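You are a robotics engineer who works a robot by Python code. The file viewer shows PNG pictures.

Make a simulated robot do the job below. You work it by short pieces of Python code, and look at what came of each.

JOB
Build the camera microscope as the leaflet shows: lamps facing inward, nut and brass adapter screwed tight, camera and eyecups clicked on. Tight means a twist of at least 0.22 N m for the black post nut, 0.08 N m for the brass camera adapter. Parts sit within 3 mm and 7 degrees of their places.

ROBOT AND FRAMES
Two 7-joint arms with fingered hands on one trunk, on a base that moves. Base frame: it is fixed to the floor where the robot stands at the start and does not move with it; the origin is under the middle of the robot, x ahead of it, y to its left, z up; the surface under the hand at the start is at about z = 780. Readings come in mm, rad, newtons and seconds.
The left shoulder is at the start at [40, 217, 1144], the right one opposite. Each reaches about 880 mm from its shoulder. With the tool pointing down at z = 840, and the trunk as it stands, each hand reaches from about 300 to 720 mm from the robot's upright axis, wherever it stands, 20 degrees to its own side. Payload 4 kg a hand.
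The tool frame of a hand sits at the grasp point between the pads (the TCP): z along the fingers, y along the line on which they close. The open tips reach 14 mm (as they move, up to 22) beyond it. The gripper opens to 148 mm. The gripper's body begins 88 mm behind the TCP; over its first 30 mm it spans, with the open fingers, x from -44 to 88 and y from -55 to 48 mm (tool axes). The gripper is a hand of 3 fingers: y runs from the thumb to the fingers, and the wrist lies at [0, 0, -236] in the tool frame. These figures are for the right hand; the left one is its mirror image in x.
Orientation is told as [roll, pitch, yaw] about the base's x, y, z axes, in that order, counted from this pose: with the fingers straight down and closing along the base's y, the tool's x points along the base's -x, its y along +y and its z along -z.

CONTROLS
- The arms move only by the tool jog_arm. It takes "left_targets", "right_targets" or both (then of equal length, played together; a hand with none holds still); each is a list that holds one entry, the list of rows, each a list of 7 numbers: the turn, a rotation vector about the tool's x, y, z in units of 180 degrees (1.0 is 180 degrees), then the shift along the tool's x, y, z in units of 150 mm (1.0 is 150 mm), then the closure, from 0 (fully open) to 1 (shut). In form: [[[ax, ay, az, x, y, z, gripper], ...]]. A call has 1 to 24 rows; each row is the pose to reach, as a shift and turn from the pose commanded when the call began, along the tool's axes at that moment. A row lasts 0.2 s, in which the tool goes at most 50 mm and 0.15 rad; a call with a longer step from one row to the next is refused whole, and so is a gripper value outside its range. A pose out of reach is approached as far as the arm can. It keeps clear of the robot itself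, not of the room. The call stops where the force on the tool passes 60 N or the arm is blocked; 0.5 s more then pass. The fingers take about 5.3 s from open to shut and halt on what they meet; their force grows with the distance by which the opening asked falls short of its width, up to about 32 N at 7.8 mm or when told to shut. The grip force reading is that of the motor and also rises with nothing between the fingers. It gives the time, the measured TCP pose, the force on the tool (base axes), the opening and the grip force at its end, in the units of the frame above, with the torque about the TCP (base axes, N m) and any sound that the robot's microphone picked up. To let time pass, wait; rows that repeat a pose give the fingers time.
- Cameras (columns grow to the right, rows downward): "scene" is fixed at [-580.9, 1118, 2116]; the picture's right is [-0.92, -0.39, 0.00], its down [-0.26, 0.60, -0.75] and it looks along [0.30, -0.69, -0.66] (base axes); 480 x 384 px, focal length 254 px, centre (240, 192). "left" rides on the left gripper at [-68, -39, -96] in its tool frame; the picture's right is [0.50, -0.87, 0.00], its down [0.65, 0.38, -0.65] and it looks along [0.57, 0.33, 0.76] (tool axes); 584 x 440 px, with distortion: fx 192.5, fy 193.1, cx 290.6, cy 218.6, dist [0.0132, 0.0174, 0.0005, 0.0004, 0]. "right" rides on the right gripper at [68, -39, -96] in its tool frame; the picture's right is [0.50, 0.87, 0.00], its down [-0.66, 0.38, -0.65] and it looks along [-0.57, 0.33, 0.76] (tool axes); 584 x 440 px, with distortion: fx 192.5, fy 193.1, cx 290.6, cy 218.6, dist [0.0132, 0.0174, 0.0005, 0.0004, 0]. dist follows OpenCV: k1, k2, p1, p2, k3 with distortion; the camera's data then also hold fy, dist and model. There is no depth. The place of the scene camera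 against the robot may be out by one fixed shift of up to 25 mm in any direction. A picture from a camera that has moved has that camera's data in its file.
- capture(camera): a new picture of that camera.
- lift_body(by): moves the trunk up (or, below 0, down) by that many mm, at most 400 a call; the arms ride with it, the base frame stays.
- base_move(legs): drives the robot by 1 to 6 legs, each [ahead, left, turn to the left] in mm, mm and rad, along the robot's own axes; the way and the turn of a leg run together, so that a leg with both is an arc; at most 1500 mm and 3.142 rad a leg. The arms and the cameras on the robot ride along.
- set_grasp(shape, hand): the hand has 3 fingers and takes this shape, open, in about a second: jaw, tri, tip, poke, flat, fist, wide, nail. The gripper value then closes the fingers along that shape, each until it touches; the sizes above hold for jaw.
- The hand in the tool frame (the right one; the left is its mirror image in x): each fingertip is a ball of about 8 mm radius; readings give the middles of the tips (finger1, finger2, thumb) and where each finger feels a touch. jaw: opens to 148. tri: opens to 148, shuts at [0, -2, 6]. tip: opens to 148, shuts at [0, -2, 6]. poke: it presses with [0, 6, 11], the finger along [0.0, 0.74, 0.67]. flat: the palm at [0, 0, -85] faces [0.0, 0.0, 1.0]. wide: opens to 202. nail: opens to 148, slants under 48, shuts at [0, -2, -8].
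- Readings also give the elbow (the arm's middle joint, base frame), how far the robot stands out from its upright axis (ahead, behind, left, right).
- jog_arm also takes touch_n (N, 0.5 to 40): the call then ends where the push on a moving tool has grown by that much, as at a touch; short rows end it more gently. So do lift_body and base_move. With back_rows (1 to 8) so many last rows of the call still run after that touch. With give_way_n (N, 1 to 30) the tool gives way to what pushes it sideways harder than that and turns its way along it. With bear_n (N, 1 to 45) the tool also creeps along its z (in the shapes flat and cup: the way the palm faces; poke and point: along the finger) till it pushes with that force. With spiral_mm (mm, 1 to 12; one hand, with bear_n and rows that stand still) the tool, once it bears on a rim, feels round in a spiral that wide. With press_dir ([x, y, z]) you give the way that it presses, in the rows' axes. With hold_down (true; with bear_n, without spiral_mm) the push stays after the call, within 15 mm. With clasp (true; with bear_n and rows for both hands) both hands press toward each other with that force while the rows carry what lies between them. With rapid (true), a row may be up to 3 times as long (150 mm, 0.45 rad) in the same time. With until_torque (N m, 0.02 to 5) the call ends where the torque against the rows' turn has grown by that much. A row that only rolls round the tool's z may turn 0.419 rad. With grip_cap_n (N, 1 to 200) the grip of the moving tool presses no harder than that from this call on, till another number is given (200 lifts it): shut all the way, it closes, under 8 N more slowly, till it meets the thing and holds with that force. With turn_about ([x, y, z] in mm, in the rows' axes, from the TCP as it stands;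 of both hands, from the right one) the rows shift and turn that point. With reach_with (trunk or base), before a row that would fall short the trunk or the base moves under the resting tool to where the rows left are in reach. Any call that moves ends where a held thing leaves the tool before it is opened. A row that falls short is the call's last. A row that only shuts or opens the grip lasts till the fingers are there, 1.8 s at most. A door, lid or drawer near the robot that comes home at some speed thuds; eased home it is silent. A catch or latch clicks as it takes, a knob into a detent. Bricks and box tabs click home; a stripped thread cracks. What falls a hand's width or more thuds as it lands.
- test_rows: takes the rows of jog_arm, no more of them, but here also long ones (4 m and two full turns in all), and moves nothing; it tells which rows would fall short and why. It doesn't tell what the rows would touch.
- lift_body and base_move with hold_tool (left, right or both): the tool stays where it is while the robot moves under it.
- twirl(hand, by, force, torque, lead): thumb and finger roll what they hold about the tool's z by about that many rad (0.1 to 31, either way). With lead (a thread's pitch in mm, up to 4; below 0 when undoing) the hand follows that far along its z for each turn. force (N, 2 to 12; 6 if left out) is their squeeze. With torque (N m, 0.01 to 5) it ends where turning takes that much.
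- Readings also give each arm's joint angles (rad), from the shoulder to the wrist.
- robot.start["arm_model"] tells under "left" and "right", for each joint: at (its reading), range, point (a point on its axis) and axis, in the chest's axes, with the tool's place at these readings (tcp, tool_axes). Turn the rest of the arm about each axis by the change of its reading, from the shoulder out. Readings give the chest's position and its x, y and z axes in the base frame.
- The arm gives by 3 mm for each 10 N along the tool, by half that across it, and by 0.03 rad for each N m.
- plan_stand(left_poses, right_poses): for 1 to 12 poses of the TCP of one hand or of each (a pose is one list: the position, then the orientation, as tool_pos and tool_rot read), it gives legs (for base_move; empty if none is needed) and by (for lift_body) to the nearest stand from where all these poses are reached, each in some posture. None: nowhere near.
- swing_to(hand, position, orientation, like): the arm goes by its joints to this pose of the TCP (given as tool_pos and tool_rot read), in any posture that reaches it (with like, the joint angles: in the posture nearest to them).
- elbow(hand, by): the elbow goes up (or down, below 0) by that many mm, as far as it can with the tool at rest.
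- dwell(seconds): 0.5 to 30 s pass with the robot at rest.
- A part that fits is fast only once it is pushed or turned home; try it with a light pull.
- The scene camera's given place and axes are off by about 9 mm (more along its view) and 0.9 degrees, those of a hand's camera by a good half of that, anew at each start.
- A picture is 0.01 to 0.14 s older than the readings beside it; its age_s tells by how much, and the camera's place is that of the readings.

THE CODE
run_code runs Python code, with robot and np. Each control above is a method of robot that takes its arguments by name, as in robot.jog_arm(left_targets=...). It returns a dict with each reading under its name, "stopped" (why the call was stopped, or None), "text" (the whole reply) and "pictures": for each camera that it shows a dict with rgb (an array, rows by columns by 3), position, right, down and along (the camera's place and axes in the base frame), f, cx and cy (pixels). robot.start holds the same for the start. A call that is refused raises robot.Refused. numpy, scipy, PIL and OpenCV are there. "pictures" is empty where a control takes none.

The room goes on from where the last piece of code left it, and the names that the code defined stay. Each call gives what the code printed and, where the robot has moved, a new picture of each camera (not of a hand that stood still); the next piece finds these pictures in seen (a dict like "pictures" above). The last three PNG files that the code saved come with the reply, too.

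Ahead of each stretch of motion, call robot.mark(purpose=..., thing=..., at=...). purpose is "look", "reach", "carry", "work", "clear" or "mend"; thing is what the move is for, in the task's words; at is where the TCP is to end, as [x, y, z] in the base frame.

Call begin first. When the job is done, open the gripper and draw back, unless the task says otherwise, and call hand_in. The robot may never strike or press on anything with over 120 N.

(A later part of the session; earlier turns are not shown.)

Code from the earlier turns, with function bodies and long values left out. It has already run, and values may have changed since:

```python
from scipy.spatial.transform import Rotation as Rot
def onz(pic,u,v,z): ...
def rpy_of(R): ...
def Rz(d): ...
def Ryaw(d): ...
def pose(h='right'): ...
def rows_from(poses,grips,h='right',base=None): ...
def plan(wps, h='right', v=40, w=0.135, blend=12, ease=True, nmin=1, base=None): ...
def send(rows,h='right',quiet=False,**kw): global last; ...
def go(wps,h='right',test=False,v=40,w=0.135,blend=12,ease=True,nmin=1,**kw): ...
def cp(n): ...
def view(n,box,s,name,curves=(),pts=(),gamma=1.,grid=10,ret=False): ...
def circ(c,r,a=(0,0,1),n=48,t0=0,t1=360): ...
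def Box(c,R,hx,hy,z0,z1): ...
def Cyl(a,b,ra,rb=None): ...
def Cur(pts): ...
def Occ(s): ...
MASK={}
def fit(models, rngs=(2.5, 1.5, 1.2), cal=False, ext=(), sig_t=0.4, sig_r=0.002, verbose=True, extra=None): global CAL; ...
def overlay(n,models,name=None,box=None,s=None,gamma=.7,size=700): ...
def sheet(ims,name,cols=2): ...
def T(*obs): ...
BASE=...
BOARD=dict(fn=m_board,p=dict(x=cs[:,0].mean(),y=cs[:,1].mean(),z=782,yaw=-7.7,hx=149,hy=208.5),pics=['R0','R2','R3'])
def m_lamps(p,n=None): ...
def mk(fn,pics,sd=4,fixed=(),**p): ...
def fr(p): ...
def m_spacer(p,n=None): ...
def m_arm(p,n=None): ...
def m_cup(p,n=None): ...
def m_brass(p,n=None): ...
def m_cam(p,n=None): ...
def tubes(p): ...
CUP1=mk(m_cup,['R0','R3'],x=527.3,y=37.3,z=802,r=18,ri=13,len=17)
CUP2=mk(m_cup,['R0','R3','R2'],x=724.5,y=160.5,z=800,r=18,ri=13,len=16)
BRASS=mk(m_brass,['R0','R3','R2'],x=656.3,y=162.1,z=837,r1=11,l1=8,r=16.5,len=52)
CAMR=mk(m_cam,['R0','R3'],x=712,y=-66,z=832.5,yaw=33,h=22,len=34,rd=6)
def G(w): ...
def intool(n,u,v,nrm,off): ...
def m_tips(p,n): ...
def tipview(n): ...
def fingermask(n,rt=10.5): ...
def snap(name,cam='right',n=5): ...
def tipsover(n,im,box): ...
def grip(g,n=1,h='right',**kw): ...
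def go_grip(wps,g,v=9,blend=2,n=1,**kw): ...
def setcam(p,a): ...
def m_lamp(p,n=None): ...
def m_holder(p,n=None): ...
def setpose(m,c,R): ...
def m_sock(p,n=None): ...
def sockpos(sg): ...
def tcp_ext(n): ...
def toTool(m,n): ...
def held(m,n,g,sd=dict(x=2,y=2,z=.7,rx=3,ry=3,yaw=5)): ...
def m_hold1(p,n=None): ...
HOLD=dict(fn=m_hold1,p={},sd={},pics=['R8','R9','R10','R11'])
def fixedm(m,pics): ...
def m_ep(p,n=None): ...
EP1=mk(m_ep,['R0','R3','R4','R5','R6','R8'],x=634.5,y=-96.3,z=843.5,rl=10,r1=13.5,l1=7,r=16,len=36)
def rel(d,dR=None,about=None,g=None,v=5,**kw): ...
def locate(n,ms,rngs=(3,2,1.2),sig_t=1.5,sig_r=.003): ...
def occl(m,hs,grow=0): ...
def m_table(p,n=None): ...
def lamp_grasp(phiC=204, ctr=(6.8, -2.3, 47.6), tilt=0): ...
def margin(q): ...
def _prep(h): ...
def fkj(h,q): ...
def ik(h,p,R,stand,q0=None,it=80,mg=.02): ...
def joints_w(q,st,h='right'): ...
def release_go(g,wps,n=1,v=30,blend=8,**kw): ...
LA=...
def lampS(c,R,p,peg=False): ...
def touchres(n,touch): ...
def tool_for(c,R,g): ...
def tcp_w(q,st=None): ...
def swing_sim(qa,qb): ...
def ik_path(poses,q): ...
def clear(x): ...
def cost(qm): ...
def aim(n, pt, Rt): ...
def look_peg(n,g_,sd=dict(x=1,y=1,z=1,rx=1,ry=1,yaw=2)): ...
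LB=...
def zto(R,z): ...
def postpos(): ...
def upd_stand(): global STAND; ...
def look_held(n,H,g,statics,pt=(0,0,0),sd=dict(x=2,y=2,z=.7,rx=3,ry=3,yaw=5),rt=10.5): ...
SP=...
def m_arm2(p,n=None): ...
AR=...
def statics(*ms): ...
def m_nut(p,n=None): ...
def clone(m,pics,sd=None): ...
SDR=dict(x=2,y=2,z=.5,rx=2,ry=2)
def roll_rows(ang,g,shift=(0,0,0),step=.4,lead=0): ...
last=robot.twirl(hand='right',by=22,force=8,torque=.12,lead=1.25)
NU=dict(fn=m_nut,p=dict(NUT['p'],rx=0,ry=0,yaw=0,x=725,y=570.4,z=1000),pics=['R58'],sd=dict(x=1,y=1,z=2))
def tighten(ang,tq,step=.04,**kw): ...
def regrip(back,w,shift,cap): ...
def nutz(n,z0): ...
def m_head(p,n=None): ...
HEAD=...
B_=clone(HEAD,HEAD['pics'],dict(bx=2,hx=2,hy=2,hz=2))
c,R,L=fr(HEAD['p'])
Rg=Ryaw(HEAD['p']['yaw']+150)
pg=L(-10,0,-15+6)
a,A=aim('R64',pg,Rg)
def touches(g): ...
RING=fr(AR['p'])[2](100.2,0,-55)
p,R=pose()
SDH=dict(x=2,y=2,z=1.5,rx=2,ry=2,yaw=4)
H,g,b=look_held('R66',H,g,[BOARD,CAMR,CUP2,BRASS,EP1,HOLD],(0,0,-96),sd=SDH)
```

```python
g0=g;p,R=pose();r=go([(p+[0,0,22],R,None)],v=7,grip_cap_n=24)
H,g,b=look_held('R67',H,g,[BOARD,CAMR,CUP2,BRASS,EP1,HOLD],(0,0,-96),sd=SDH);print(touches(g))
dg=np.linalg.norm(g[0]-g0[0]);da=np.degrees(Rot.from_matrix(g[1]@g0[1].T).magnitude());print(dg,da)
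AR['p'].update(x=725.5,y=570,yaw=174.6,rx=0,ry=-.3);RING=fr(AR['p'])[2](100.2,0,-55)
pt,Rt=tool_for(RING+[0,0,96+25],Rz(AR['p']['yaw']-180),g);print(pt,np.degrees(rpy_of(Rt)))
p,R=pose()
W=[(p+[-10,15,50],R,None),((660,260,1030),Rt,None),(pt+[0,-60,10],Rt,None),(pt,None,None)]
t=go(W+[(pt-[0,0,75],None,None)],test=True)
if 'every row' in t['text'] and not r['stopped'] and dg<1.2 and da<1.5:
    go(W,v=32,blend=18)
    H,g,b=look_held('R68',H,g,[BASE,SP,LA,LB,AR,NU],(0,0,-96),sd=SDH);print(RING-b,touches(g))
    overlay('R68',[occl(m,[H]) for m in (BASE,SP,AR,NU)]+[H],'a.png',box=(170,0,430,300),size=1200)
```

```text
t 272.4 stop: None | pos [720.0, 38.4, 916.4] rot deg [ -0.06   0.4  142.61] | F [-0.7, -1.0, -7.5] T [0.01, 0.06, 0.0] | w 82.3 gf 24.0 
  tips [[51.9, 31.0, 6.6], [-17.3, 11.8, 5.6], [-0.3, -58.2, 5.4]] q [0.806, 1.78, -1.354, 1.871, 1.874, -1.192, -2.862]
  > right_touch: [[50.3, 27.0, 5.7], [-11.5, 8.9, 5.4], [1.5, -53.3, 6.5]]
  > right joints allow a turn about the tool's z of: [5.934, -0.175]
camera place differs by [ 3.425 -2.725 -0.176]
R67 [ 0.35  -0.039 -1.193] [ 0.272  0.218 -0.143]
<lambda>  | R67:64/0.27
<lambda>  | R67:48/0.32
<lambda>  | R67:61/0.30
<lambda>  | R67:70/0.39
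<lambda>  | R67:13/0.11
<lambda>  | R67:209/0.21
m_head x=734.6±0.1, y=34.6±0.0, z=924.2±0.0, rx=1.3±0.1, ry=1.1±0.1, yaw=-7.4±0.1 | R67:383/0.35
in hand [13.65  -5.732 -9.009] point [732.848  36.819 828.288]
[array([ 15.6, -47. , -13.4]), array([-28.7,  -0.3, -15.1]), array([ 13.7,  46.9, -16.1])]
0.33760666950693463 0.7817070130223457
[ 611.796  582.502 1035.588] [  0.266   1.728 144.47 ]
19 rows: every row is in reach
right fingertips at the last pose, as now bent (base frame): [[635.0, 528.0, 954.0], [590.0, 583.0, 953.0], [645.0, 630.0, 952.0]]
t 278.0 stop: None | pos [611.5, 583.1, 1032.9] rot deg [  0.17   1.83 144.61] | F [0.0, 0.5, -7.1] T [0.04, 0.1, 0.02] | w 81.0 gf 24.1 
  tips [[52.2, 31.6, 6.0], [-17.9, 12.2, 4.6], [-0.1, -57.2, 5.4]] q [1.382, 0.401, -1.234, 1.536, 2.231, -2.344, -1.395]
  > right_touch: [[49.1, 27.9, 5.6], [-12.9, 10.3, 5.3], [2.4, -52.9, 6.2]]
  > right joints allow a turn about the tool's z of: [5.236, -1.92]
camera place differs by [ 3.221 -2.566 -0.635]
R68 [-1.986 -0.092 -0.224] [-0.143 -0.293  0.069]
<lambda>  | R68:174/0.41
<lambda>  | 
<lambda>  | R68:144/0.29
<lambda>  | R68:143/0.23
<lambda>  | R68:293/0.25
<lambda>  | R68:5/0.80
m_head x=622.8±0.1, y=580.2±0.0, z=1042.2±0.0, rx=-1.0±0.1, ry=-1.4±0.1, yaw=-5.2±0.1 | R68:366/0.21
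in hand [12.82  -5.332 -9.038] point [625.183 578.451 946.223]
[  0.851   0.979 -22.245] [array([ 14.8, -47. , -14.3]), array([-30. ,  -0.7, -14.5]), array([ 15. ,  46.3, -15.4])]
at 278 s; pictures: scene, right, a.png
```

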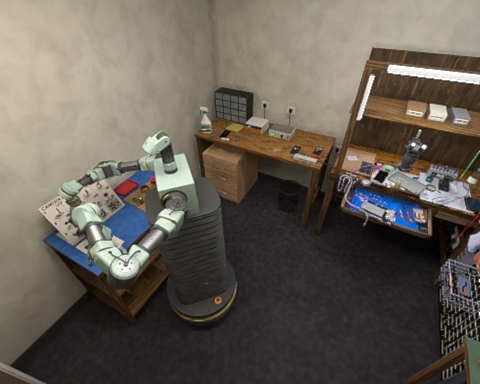

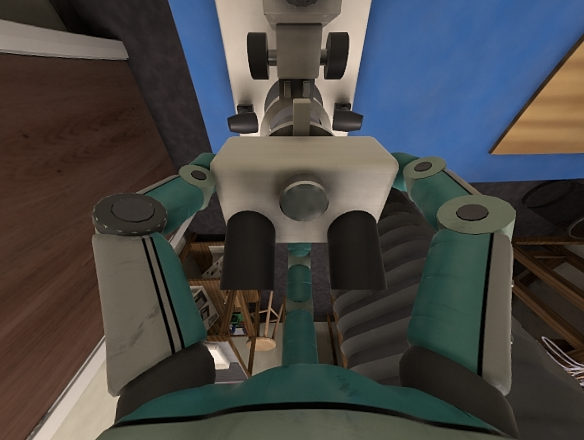

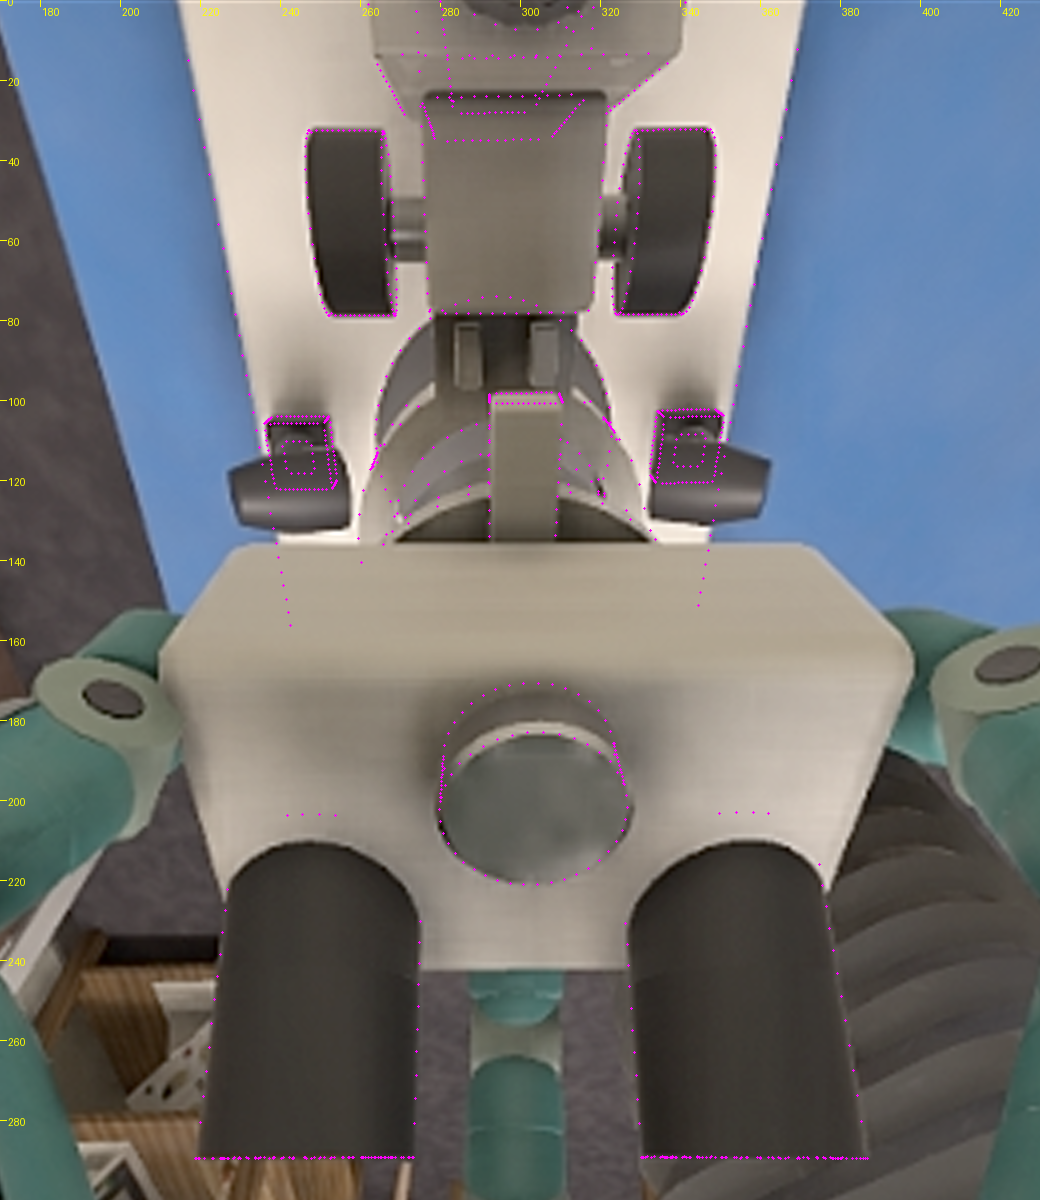

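```python
import inspect
print(pose()); print(H['p'] if isinstance(H,dict) else H)
print(g)
```

```text
(array([ 611.5,  583.1, 1032.9]), array([[ 0.815, -0.579,  0.024],
       [-0.579, -0.815, -0.021],
       [ 0.032,  0.003, -0.999]]))
{'holder': 0, 'box': 0, 'x': np.float64(622.7835721437268), 'y': np.float64(580.1641465452426), 'z': np.float64(1042.1779447013705), 'yaw': np.float64(-5.1606292894055485), 'bx': -0.4, 'hx': 28, 'hy': 46.2, 'hz': 35, 'sx': np.float64(10.503571018542743), 'sz': np.float64(12.069488232580083), 'sr': np.float64(11.584152402698392), 'tx': np.float64(-33.63068660933466), 'ty': np.float64(31.001063061776236), 'tz': np.float64(32.87863244280473), 'tilt': np.float64(29.395658419571255), 'to': np.float64(14.847933206898812), 'ti': np.float64(11.65567555624905), 'z0': np.float64(787.0429039591154), 'z1': np.float64(817.0939674570924), 'hr': np.float64(35.834235690777284), 'c0': 46.2, 'c1': 41.5, 'cr': np.float64(34.11345352010715), 'bl': 96, 'br': 27.6, 'kx': np.float64(45.9453581541424), 'kw': np.float64(5.194520744694277), 'k0': np.float64(44.91356460720169), 'k1': np.float64(36.993250491966535), 'rx': np.float64(-1.022520643507879), 'ry': np.float64(-1.4321751827987281)}
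(array([12.82 , -5.332, -9.038]), array([[ 0.865, -0.502,  0.007],
       [-0.502, -0.865,  0.002],
       [ 0.005, -0.005, -1.   ]]))
at 278 s; pictures: none, as the robot has not moved
```

```python
overlay('R68',[H,AR,NU,BASE],'a.png',size=1168) if False else None
overlay('R68',[H,AR,NU,BASE],'a.png')
view('R68',fn='b.png') if 'fn' in inspect.signature(view).parameters else None
print(AR['p'])
print(last['text'])
```

```text
{'x': 725.5, 'y': 570, 'z': 979.5, 'yaw': 174.6, 'h': np.float64(20.81157784751506), 'hi': np.float64(12.599844067740312), 'len': np.float64(79.47317011778576), 'd': np.float64(100.02866057507377), 'rz': np.float64(54.82148657916852), 'ro': np.float64(36.99427805115407), 'ri': np.float64(28.347863177072984), 'b1': np.float64(49.955548474138716), 'bw': np.float64(15.76363038121977), 'bz': np.float64(30.899169945083933), 'kx': np.float64(38.135980607849916), 'k0': np.float64(23.8220963014638), 'k1': np.float64(37.73315980432599), 'kz': np.float64(51.4819358970476), 'kr': np.float64(13.62538704960758), 'rx': 0, 'ry': -0.3}
t: 278.0
left_tool_pos: [224.7, 740.6, 1170.4]
left_tool_rot: [-0.004, 0.001, 0.753]
left_ft_force: [-0.9, 0.1, 0.1]
left_torque: [-0.03, 0.03, -0.03]
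left_grip_width: 147.9
left_finger_force: 0.1
left_shape: jaw
left_fingertips: [[-71.6, 40.8, 6.0], [71.6, 41.3, 5.8], [0.0, -81.5, 6.6]]
left_joint angles: [1.829, 0.997, -1.356, 2.19, -2.047, 2.313, -1.162]
left_elbow: [-27.0, 838.6, 1327.5]
right_tool_pos: [611.5, 583.1, 1032.9]
right_tool_rot: [0.003, 0.032, 2.524]
right_ft_force: [0.0, 0.5, -7.1]
right_torque: [0.04, 0.1, 0.02]
right_grip_width: 81.0
right_finger_force: 24.1
right_shape: tip
right_fingertips: [[52.2, 31.6, 6.0], [-17.9, 12.2, 4.6], [-0.1, -57.2, 5.4]]
right_touch: [[49.1, 27.9, 5.6], [-12.9, 10.3, 5.3], [2.4, -52.9, 6.2]]
right_joint angles: [1.382, 0.401, -1.234, 1.536, 2.231, -2.344, -1.395]
right_elbow: [642.9, 315.2, 1205.1]
right joints allow a turn about the tool's z of: [5.236, -1.92]
trunk travel left (down, up): [-433.0, 73.0]
robot x, y, heading: [133.4, 297.5, 0.751]
stands out: [626.0, 276.0, 576.0, 407.0]
chest position: [138.6, 301.7, 1262.5]
chest axes: [[0.7298, 0.6837, -0.0053], [-0.6837, 0.7298, -0.0006], [0.0034, 0.0041, 1.0]]
at 278 s; pictures: a.png
```

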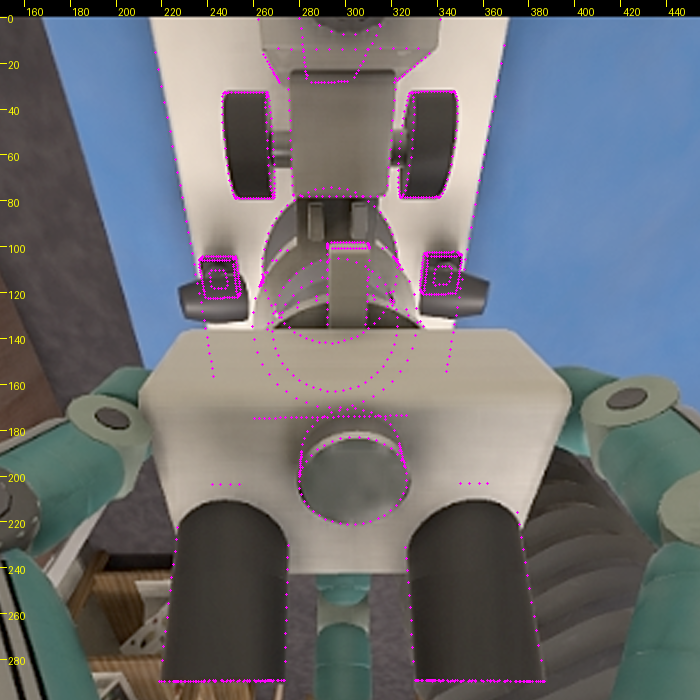

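```python
Rh=Rz(np.radians(-5.4)) if abs(Rz(90)[0,0])>1e-6 else Rz(-5.4)
print(Rh)
def headpose(n,zb):
    t,Rt=tool_for([RING[0],RING[1],zb+96],Rh,g); return aim(n,t,Rt)
p1,R1=headpose('R68',932);p2,R2=headpose('R68',908)
print(p1,p2,np.degrees(rpy_of(R1)))
robot.mark(purpose='carry',thing='microscope head',at=[float(p2[0]),float(p2[1]),961.])
r=go([(p1,R1,None),(p2,R2,None)],v=4,blend=3,touch_n=4)
H,g,b=look_held('R69',H,g,[BASE,SP,LA,LB,AR,NU],(0,0,-96),sd=SDH);print(RING-b,{k:round(float(H['p'][k]),2) for k in ('x','y','z','rx','ry','yaw')})
overlay('R69',[H,AR,NU,BASE],'a.png')
```

```text
[[ 0.996  0.094  0.   ]
 [-0.094  0.996 -0.   ]
 [-0.     0.     1.   ]]
[ 614.53   582.585 1019.109] [614.53  582.585 995.109] [  0.167   0.074 144.388]
t 280.8 stop: None | pos [614.6, 583.3, 994.5] rot deg [  0.46   0.29 144.27] | F [0.2, 0.4, -6.9] T [0.02, 0.08, -0.01] | w 80.8 gf 23.7 
  tips [[52.2, 31.6, 6.0], [-16.7, 13.3, 5.2], [-0.1, -57.2, 5.4]] q [1.267, 0.396, -1.157, 1.513, 2.128, -2.335, -1.452]
  > right_touch: [[49.8, 29.4, 6.4], [-11.7, 11.2, 5.2], [1.9, -53.0, 6.0]]
  > right joints allow a turn about the tool's z of: [5.236, -1.745]
camera place differs by [ 2.781 -2.767 -0.465]
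R69 [-1.45   0.552  0.9  ] [-0.299 -0.255 -0.07 ]
<lambda>  | R69:190/0.23
<lambda>  | 
<lambda>  | R69:96/0.41
<lambda>  | R69:111/0.31
<lambda>  | R69:271/0.29
<lambda>  | 
m_head x=626.3±0.1, y=579.9±0.0, z=1004.4±0.0, rx=-0.4±0.1, ry=-0.0±0.1, yaw=-5.5±0.1 | R69:351/0.18
in hand [13.091 -4.441 -8.886] point [626.376 579.181 908.398]
[-0.341  0.248 15.58 ] {'x': 626.33, 'y': 579.93, 'z': 1004.4, 'rx': -0.45, 'ry': -0.03, 'yaw': -5.51}
at 281 s; pictures: scene, right, a.png
```

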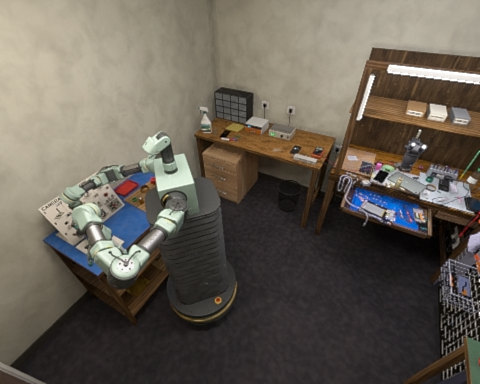

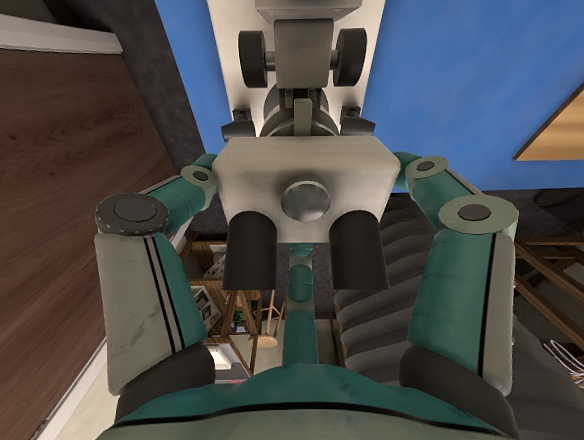

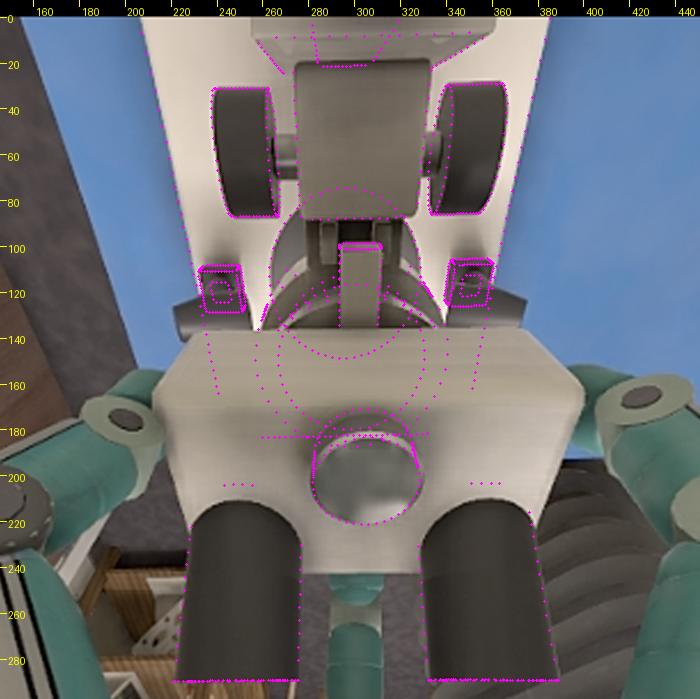

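```python
view('R69',(275,75,335,125),14,'a.png',gamma=.6,grid=5)
c,R,L=fr(H['p'])
print(L(46,5.2,-45),L(46,-5.2,-45))
for uv in [(297,91),(297,107),(312,91)]:
    print(onz(cp('R69'),*uv,935))
```

```text
[672.639 580.34  959.412] [671.641 569.988 959.492]
[672.799 577.411 935.   ]
[663.28  578.173 935.   ]
[671.697 567.12  935.   ]
at 281 s; pictures: a.png
```

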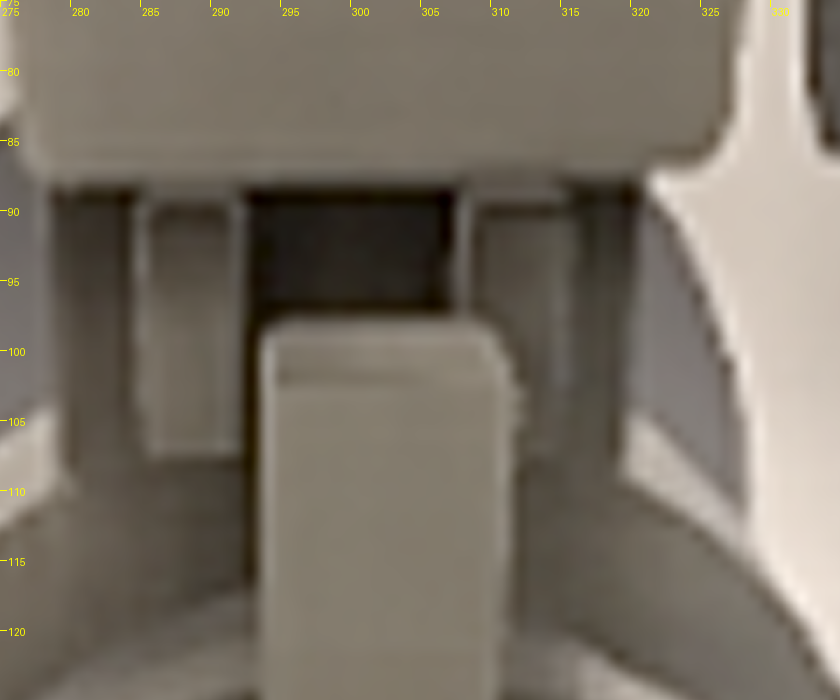

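```python
for z in (930,935):
  for uv in [(292.4,92),(307.5,92)]:
    print(z,onz(cp('R69'),*uv,z))
```

```text
930 [671.883 580.611 930.   ]
930 [670.743 569.894 930.   ]
935 [672.566 580.622 935.   ]
935 [671.461 570.231 935.   ]
at 281 s; pictures: none, as the robot has not moved
```

```python
r=rel([0,0.2,-38],v=4,touch_n=7)
print([l for l in r['text'].split('\n') if 'sound' in l or 'stop' in l])
H,g,b=look_held('R70',H,g,[BASE,SP,LA,LB,AR,NU],(0,0,-96),sd=SDH);print(RING-b,{k:round(float(H['p'][k]),2) for k in ('x','y','z','rx','ry','yaw')})
view('R70',(255,55,355,155),8,'a.png',gamma=.6,grid=5)
```

```text
t 283.4 stop: None | pos [613.5, 584.1, 960.6] rot deg [  0.17   0.52 144.21] | F [1.1, 1.1, -1.9] T [0.03, -0.05, 0.08] | w 80.8 gf 24.3 
  tips [[52.2, 31.6, 6.0], [-16.7, 13.3, 5.2], [-0.1, -57.2, 5.4]] q [1.185, 0.386, -1.131, 1.501, 2.014, -2.295, -1.511]
  > right_touch: [[49.6, 27.1, 5.7], [-12.2, 10.7, 5.0], [2.1, -52.4, 6.1]]
  > right joints allow a turn about the tool's z of: [5.236, -1.745]
[]
R70 [-0.427 -0.717  0.505] [-0.054 -0.106  0.161]
<lambda>  | R70:206/0.21
<lambda>  | 
<lambda>  | R70:90/0.43
<lambda>  | R70:89/0.40
<lambda>  | R70:225/0.30
<lambda>  | 
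m_head x=626.3±0.1, y=579.3±0.0, z=970.4±0.0, rx=-0.1±0.1, ry=-0.3±0.1, yaw=-5.1±0.1 | R70:369/0.19
in hand [13.282 -4.342 -9.197] point [626.789 579.041 874.438]
[-0.755  0.389 49.541] {'x': 626.33, 'y': 579.26, 'z': 970.44, 'rx': -0.13, 'ry': -0.27, 'yaw': -5.09}
at 283 s; pictures: scene, right, a.png
```

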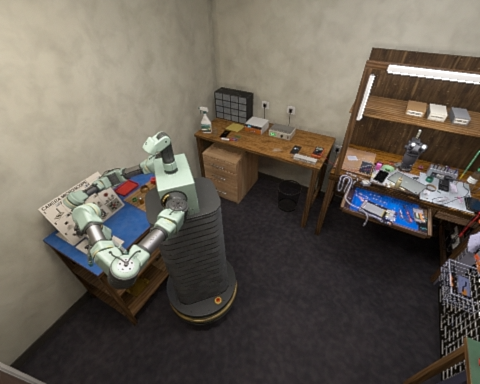

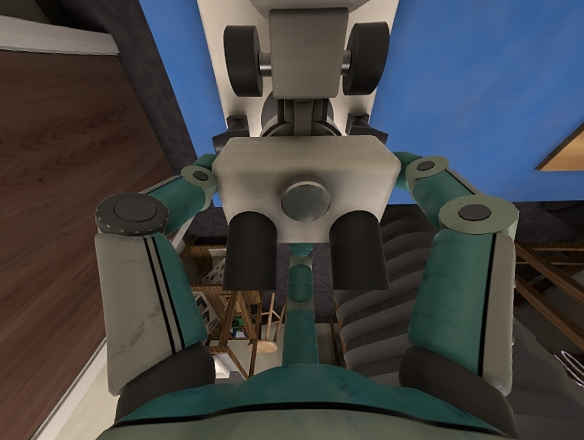

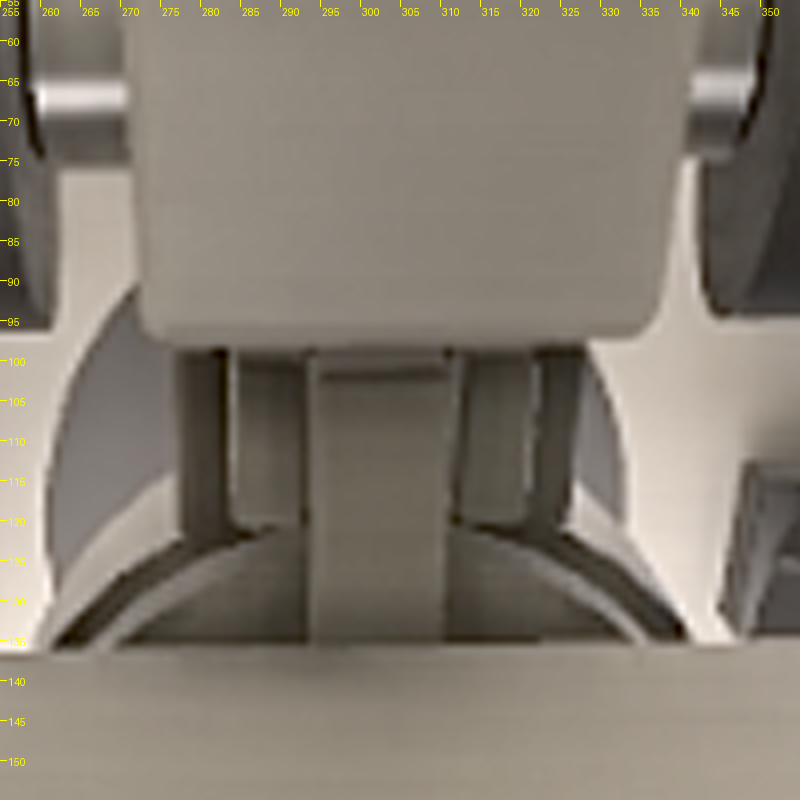

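```python
print(BRASS['p'])
HD=dict(fn=H['fn'],p=dict(H['p']),pics=['R70'],sd={})
c,R,L=fr(HD['p']);STUB=L(10.5,0,0);print(STUB)
tt,a=tubes(HD['p'])
P=np.concatenate([circ(m-s*a,14.85,a) for m in tt for s in np.arange(0,46,.5)])
for z in range(985,1013,3):
    k=abs(P[:,2]-z)<1.5
    if k.any(): print(z,np.linalg.norm(P[k,:2]-STUB[:2],axis=1).min())
```

```text
{'x': np.float64(655.9660292499866), 'y': np.float64(163.72831392310056), 'z': np.float64(839.8193684133525), 'r1': np.float64(11.35418713028769), 'l1': np.float64(7.822645398978181), 'r': np.float64(16.798363722269297), 'len': np.float64(53.241193199121625)}
[636.788 578.323 970.488]
985 29.4210345960926
988 30.641443558231348
991 31.842291513653496
994 33.081857442761475
997 34.38050253772727
1000 35.70816314436592
1003 37.06930950493355
1006 38.38500915555677
1009 39.74488007999637
1012 43.30809782616999
at 283 s; pictures: none, as the robot has not moved
```

```python
p,R=pose();print(HOLD['p'])
bp=np.array([BRASS['p'][k] for k in 'xyz'])
wps=[(p+[0,0,85],R,G(120)),([640,430,1040],Ryaw(142),G(64)),([656,215,930],Ryaw(136),G(64)),([bp[0],bp[1],868],Ryaw(135),G(64))]
t=go(wps,test=True)
poses,_=plan(wps,v=35,blend=12);Q=ik_path(poses,last['right_joint angles']);print(Q[-1],max(e for q,e in Q))
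```

```text
{}
17 rows: every row is in reach
right fingertips at the last pose, as now bent (base frame): [[670.0, 103.0, 858.0], [634.0, 166.0, 859.0], [696.0, 203.0, 858.0]]
(array([ 0.381,  1.516, -0.921,  2.105,  1.613, -1.353, -2.151]), np.float64(0.000393884457377663)) 0.030733515657420718
at 283 s; pictures: scene
```

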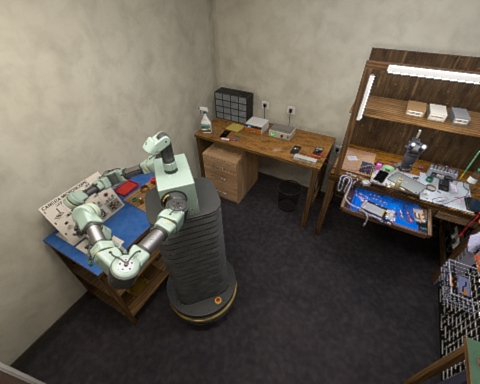

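```python
p,R=pose()
robot.mark(purpose='clear',thing='microscope head',at=[float(p[0]),float(p[1]),float(p[2]+85)])
r=release_go(G(120),[(p+[0,0,85],R,None)],v=16)
snap('R71')
if not r['stopped']:
    robot.mark(purpose='reach',thing='brass camera adapter',at=[float(bp[0]),float(bp[1]),831.5])
    r=go(wps[1:],v=40,blend=25)
    snap('R72')
locate('R71',[occl(m,[HD]+[o for o in (SP,LA,LB,AR,NU) if o is not m]) for m in (BASE,LA,LB,AR)])
h=clone(HD,['R71'],SDH);fit([h],rngs=(3,2,1.2))
overlay('R71',[h,AR,NU,BASE],'a.png')
overlay('R72',[BRASS,CUP2,CUP1,CAMR,BOARD],'b.png',box=(100,0,500,400))
```

```text
t 287.1 stop: None | pos [615.2, 580.3, 1041.9] rot deg [  0.46   0.17 144.33] | F [0.3, 0.4, 0.5] T [0.0, -0.01, -0.01] | w 121.2 gf 0.1 
  tips [[59.3, 32.9, 6.1], [-59.1, 34.4, 5.9], [-0.8, -67.8, 6.2]] q [1.391, 0.415, -1.211, 1.518, 2.257, -2.342, -1.419]
  > right joints allow a turn about the tool's z of: [5.236, -1.92]
camera place differs by [ 2.044 -4.1    0.997]
t 291.0 stop: None | pos [654.8, 165.9, 867.6] rot deg [  0.17  -0.34 134.93] | F [0.5, 0.7, -0.8] T [0.01, 0.0, 0.01] | w 63.0 gf 0.0 
  tips [[33.8, 19.8, 6.1], [-33.6, 20.0, 6.6], [0.1, -39.4, 5.6]] q [0.428, 1.515, -0.967, 2.115, 1.609, -1.349, -2.138]
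  > right joints allow a turn about the tool's z of: [5.061, -0.873]
camera place differs by [ 2.561 -4.185  0.364]
R71 [-0.811  1.496  0.808] [-0.134 -0.106 -0.066]
<lambda>  | R71:179/0.20
<lambda>  | R71:104/0.49
<lambda>  | R71:111/0.31
<lambda>  | R71:259/0.21
m_head x=626.4±0.1, y=579.5±0.0, z=970.5±0.1, rx=-0.3±0.1, ry=-0.5±0.1, yaw=-5.5±0.1 | R71:400/0.18
at 291 s; pictures: scene, right, a.png, b.png
```

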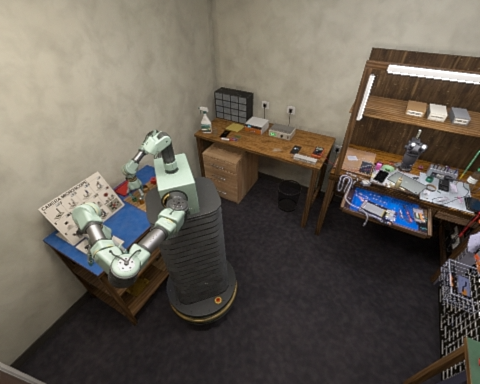

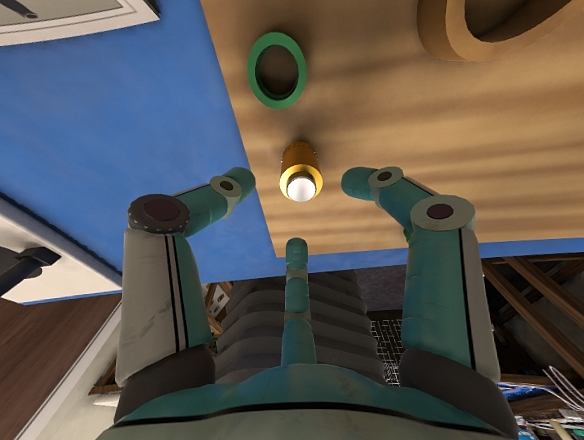

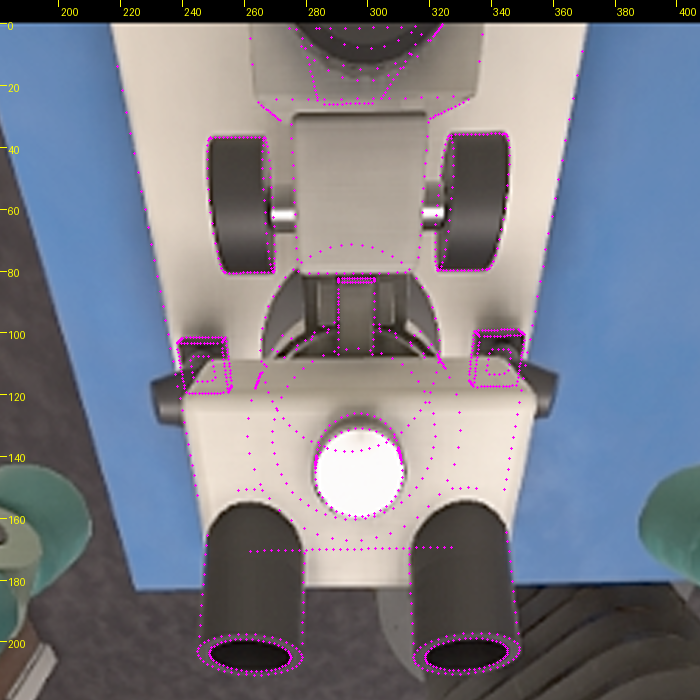

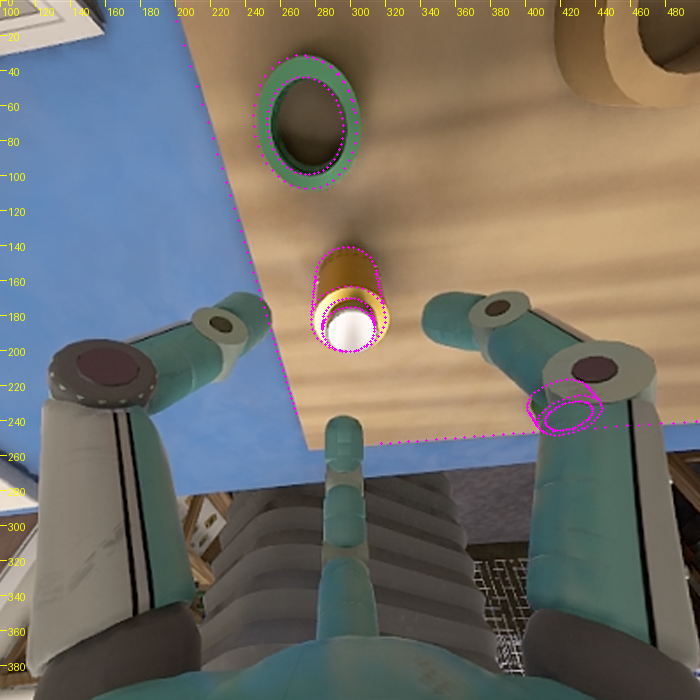

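```python
HD['p'].update(x=626.35,y=579.4,z=970.45,rx=-.2,ry=-.35,yaw=-5.3)
c,R,L=fr(HD['p']);STUB=L(10.5,0,0);print(STUB)
locate('R72',[BRASS,CUP2,BOARD,HOLD])
b=clone(BRASS,['R72'],dict(x=2,y=2,z=.3));fit([b],rngs=(3,2,1.2))
overlay('R72',[b],'a.png');view('R72',(265,135,335,205),10,'b.png')
print(tcp_ext('R72'))
```

```text
[636.805 578.43  970.517]
R72 [ 0.346  1.193 -0.428] [0.007 0.029 0.077]
m_brass  | R72:170/0.19
m_cup  | R72:115/0.30
m_board  | R72:57/0.10
m_hold1  | 
m_brass x=656.1±0.1, y=163.7±0.1, z=839.9±0.2 | R72:169/0.19
(array([655.146, 167.093, 867.172]), array([[ 0.707, -0.707, -0.007],
       [-0.707, -0.707,  0.002],
       [-0.006,  0.003, -1.   ]]))
at 291 s; pictures: a.png, b.png
```

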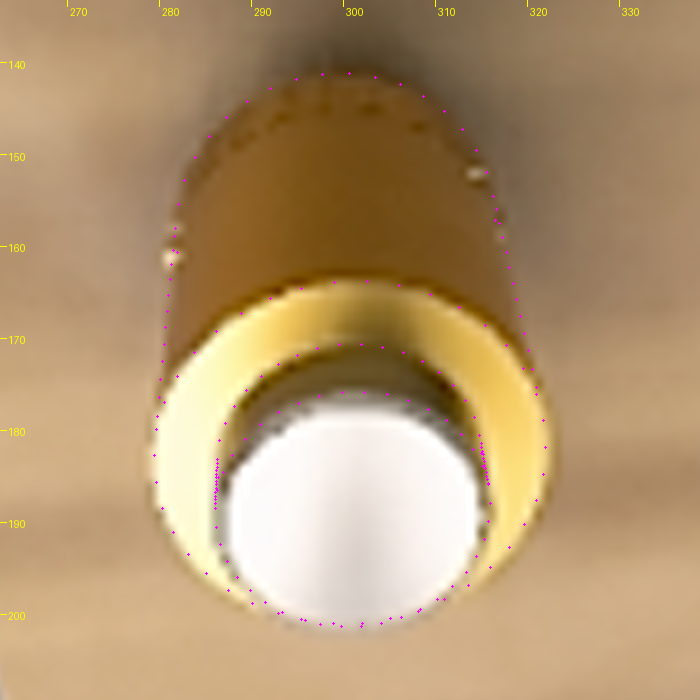

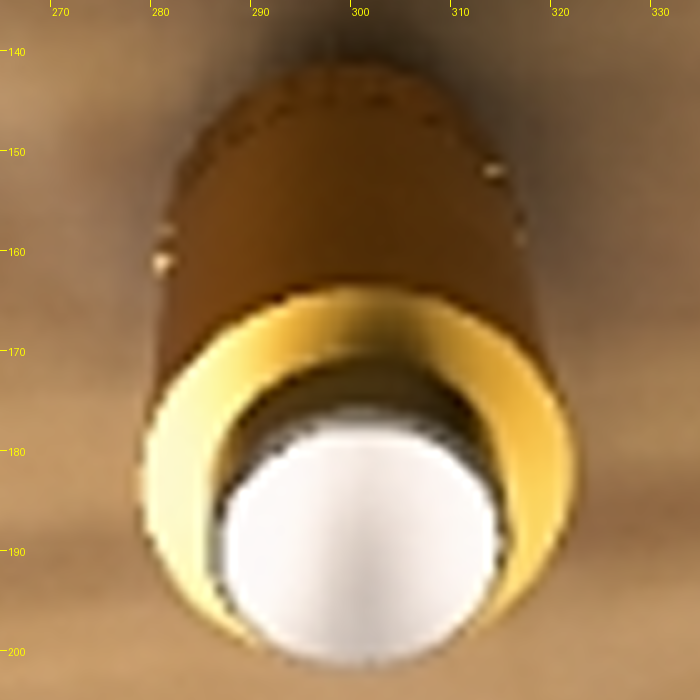

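```python
pt,Rt=aim('R72',[656.1,163.7,830.5],Ryaw(135))
r=go([(pt+[0,0,16],Rt,G(46)),(pt,Rt,G(46))],v=8,blend=4)
snap('R73');locate('R73',[BRASS,CUP2,BOARD,HOLD]);b=clone(BRASS,['R73'],dict(x=2,y=2,z=.3));fit([b],rngs=(3,2,1.2));print(tcp_ext('R73'))
```

```text
t 292.8 stop: None | pos [654.0, 163.7, 832.0] rot deg [ -0.11   0.11 135.1 ] | F [0.6, 0.0, 0.0] T [0.0, 0.01, 0.01] | w 46.0 gf 0.1 
  tips [[26.4, 14.9, 5.8], [-26.0, 15.8, 6.0], [0.0, -31.6, 6.1]] q [0.379, 1.461, -0.998, 2.058, 1.503, -1.283, -2.149]
  > right joints allow a turn about the tool's z of: [5.061, -0.873]
camera place differs by [ 1.148 -3.353  0.816]
R73 [ 1.366  0.601 -1.033] [-0.024 -0.01  -0.075]
m_brass  | R73:154/0.20
m_cup  | R73:122/0.25
m_board  | R73:56/0.10
m_hold1  | 
m_brass x=656.1±0.1, y=163.7±0.0, z=839.9±0.2 | R73:155/0.11
(array([655.366, 164.301, 830.967]), array([[ 0.707, -0.707,  0.003],
       [-0.707, -0.707, -0.   ],
       [ 0.002, -0.002, -1.   ]]))
at 293 s; pictures: scene, right
```

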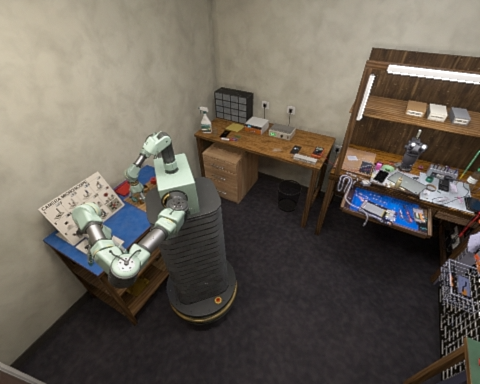

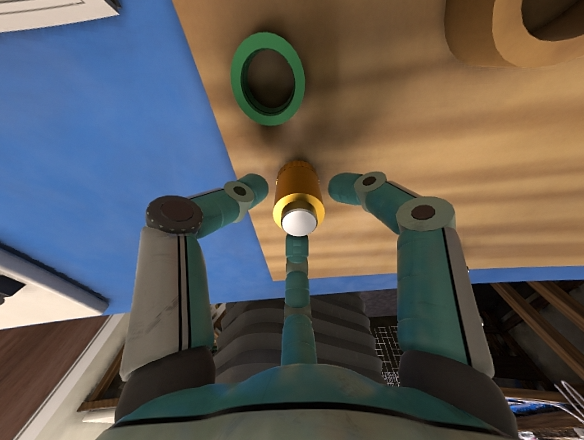

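```python
p,R=pose()
r=send(rows_from([(p+[.7,-.6,-.3],R)]*2,[1,1]),grip_cap_n=7.5)
snap('R74');locate('R74',[CUP2,BOARD,BRASS])
B=clone(BRASS,['R74'],dict(x=2,y=2,z=.3,rx=3,ry=3));B['p'].update(rx=0,ry=0,yaw=0);fit([B],rngs=(3,2,1.2));g=toTool(B,'R74');print(g)
```

```text
t 294.1 stop: None | pos [655.6, 164.3, 830.8] rot deg [ -0.11   0.23 135.1 ] | F [-0.3, -0.3, -0.1] T [0.0, -0.06, -0.03] | w 29.5 gf 5.1 
  tips [[18.5, 10.4, 6.6], [-20.0, 10.4, 5.7], [-0.1, -23.1, 5.7]] q [0.379, 1.457, -0.998, 2.053, 1.503, -1.285, -2.152]
  > right_touch: [[13.8, 8.9, 6.0], [-13.4, 8.2, 6.3], [0.1, -16.5, 5.1]]
  > right joints allow a turn about the tool's z of: [5.061, -0.698]
camera place differs by [ 2.112 -2.718  0.455]
R74 [ 0.815 -0.118 -0.435] [0.159 0.18  0.057]
m_cup  | R74:122/0.22
m_board  | R74:56/0.24
m_brass  | R74:109/0.49
m_brass x=656.6±0.2, y=164.4±0.1, z=840.1±0.2, rx=0.2±0.2, ry=0.6±0.2 | R74:119/0.12
(array([-0.053, -0.31 , -9.759]), array([[ 0.709, -0.705,  0.01 ],
       [-0.705, -0.709, -0.007],
       [ 0.012, -0.002, -1.   ]]))
at 294 s; pictures: scene, right
```

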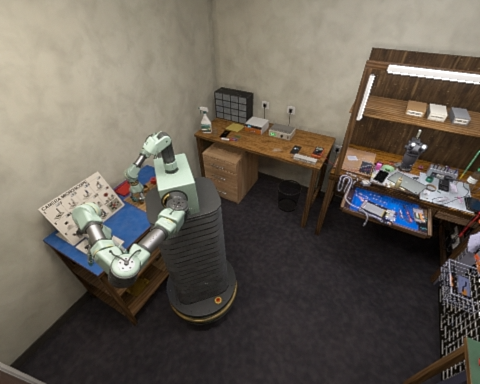

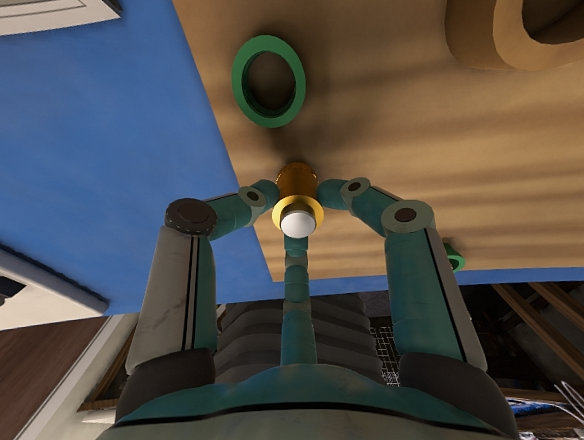

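```python
p,R=pose()
wps=[(p+[0,0,40],R,None),([660,250,1010],Ryaw(150),None),([645,440,1085],Ryaw(195),None),([STUB[0],STUB[1],1080],Ryaw(215),None),([STUB[0],STUB[1],1040],Ryaw(215),None)]
t=go(wps,test=True)
poses,_=plan(wps,v=35,blend=12);Q=ik_path(poses,last['right_joint angles']);print([round(q[6],2) for q,e in Q],max(e for q,e in Q))
if 'every row' in t['text']:
    robot.mark(purpose='carry',thing='brass camera adapter',at=[float(STUB[0]),float(STUB[1]),1024.])
    r=go(wps[:1],v=10,grip_cap_n=9)
    if not r['stopped'] and r['right_grip_width']>25:
        r=go(wps[1:],v=35,blend=18)
        B,g,b=look_held('R75',B,g,[BASE,HD,LA,LB,AR,NU],(0,0,-53.2),sd=SDR);print(STUB-b,B['p'])
        overlay('R75',[B,occl(HD,[B]),occl(AR,[HD,B])],'a.png')
```

```text
18 rows: every row is in reach
right fingertips at the last pose, as now bent (base frame): [[660.0, 578.0, 1035.0], [628.0, 556.0, 1035.0], [625.0, 595.0, 1035.0]]
[np.float64(-2.16), np.float64(-2.14), np.float64(-2.13), np.float64(-2.1), np.float64(-2.06), np.float64(-1.99), np.float64(-1.92), np.float64(-1.89), np.float64(-1.9), np.float64(-1.92), np.float64(-1.97), np.float64(-2.03), np.float64(-2.1), np.float64(-2.16), np.float64(-2.23), np.float64(-2.31), np.float64(-2.39), np.float64(-2.4), np.float64(-2.41)] 0.0266192477056235
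t 295.7 stop: None | pos [655.3, 163.2, 870.2] rot deg [ -0.11   0.23 135.1 ] | F [-0.6, 0.3, -1.6] T [0.03, 0.05, 0.01] | w 30.5 gf 9.1 
  tips [[18.5, 10.4, 6.6], [-19.0, 11.7, 5.3], [0.6, -22.5, 5.4]] q [0.421, 1.531, -0.963, 2.126, 1.6, -1.342, -2.136]
  > right_touch: [[14.1, 9.1, 6.1], [-14.2, 7.2, 5.9], [0.5, -17.2, 5.2]]
  > right joints allow a turn about the tool's z of: [5.061, -0.873]
t 300.5 stop: None | pos [638.5, 578.1, 1039.1] rot deg [   0.06    0.17 -145.42] | F [0.4, 0.2, -1.0] T [-0.01, 0.02, -0.01] | w 30.5 gf 9.5 
  tips [[18.5, 10.4, 6.6], [-19.2, 9.8, 6.1], [0.6, -22.5, 5.4]] q [1.332, 0.417, -1.103, 1.475, 2.243, -2.449, -2.658]
  > right_touch: [[13.3, 9.4, 5.9], [-15.0, 7.9, 5.1], [0.3, -15.9, 5.4]]
  > right joints allow a turn about the tool's z of: [6.283, -0.524]
R75 [-0.822 -0.815  0.026] [-0.107 -0.404  0.031]
<lambda>  | R75:151/0.12
<lambda>  | R75:263/0.28
<lambda>  | 
<lambda>  | R75:146/0.31
<lambda>  | R75:287/0.28
<lambda>  | R75:106/0.22
m_brass x=637.6±0.1, y=577.7±0.2, z=1049.7±0.2, rx=-0.6±0.2, ry=-0.2±0.2 | R75:114/0.18
in hand [  0.208  -0.307 -10.559] point [637.788 577.113 996.487]
[ -0.983   1.317 -25.97 ] {'x': np.float64(637.5678940893341), 'y': np.float64(577.6658663202398), 'z': np.float64(1049.683509044249), 'r1': np.float64(11.35418713028769), 'l1': np.float64(7.822645398978181), 'r': np.float64(16.798363722269297), 'len': np.float64(53.241193199121625), 'rx': np.float64(-0.5953147178778111), 'ry': np.float64(-0.23712021654349746), 'yaw': np.float64(79.45123031905041)}
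at 300 s; pictures: scene, right, a.png
```

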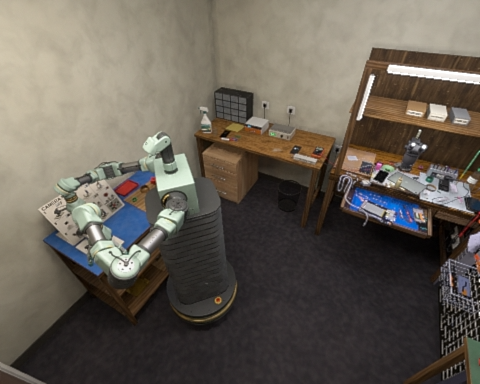

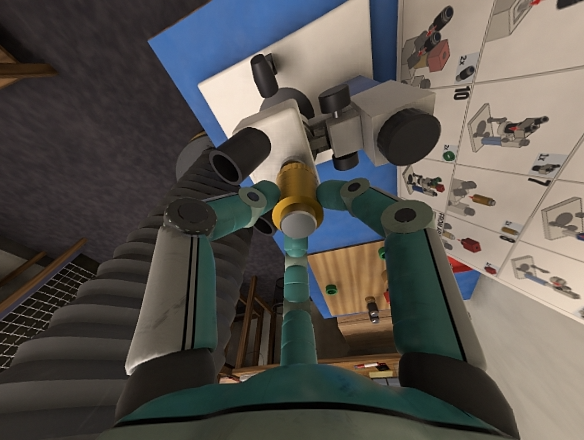

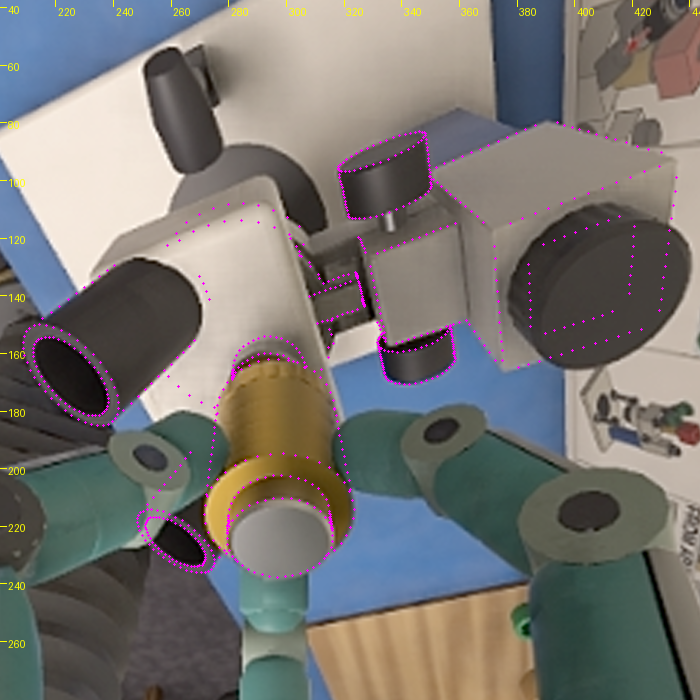

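```python
p,R=pose()
d=np.r_[(STUB-b)[:2],0]
r=go([(p+d+[0,0,-8],R,None),(p+d+[0,0,-27],R,None)],v=2.5,blend=2,touch_n=3)
B,g,b=look_held('R76',B,g,[BASE,HD,LA,LB,AR,NU],(0,0,-53.2),sd=SDR);print(STUB-b,tcp_ext('R76')[0])
overlay('R76',[B,occl(HD,[B])],'a.png')
```

```text
t 303.2 stop: stopped in row 11 (right hand): the force on the tool changed by as much as was asked; the commanded pose now lies on the row's line, as far along as the tool got | pos [639.4, 579.1, 1024.3] rot deg [   0.06    0.06 -145.42] | F [0.1, -0.5, 0.2] T [-0.01, 0.01, 0.01] | w 30.6 gf 9.1 
  tips [[19.8, 11.5, 6.1], [-18.7, 10.8, 6.2], [0.6, -22.5, 5.4]] q [1.295, 0.407, -1.087, 1.464, 2.194, -2.436, -2.684]
  > right_touch: [[15.6, 9.3, 5.9], [-14.2, 8.8, 5.7], [0.1, -16.3, 5.3]]
  > right joints allow a turn about the tool's z of: [6.283, -0.524]
  > stopped in row 11 (right hand): the force on the tool changed by as much as was asked; the commanded pose now lies on the row's line, as far along as the tool got
camera place differs by [ 5.642 -0.834  0.531]
R76 [-1.506  0.935 -0.31 ] [-0.1   -0.474  0.05 ]
<lambda>  | R76:156/0.20
<lambda>  | R76:214/0.29
<lambda>  | 
<lambda>  | R76:145/0.32
<lambda>  | R76:272/0.29
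<lambda>  | R76:112/0.28
m_brass x=638.3±0.1, y=580.4±0.2, z=1034.8±0.2, rx=-0.5±0.2, ry=0.2±0.1 | R76:113/0.18
in hand [  0.653   0.015 -10.764] point [638.147 579.943 981.561]
[ -1.342  -1.513 -11.044] [ 637.894  580.035 1023.99 ]
at 303 s; pictures: scene, right, a.png
```

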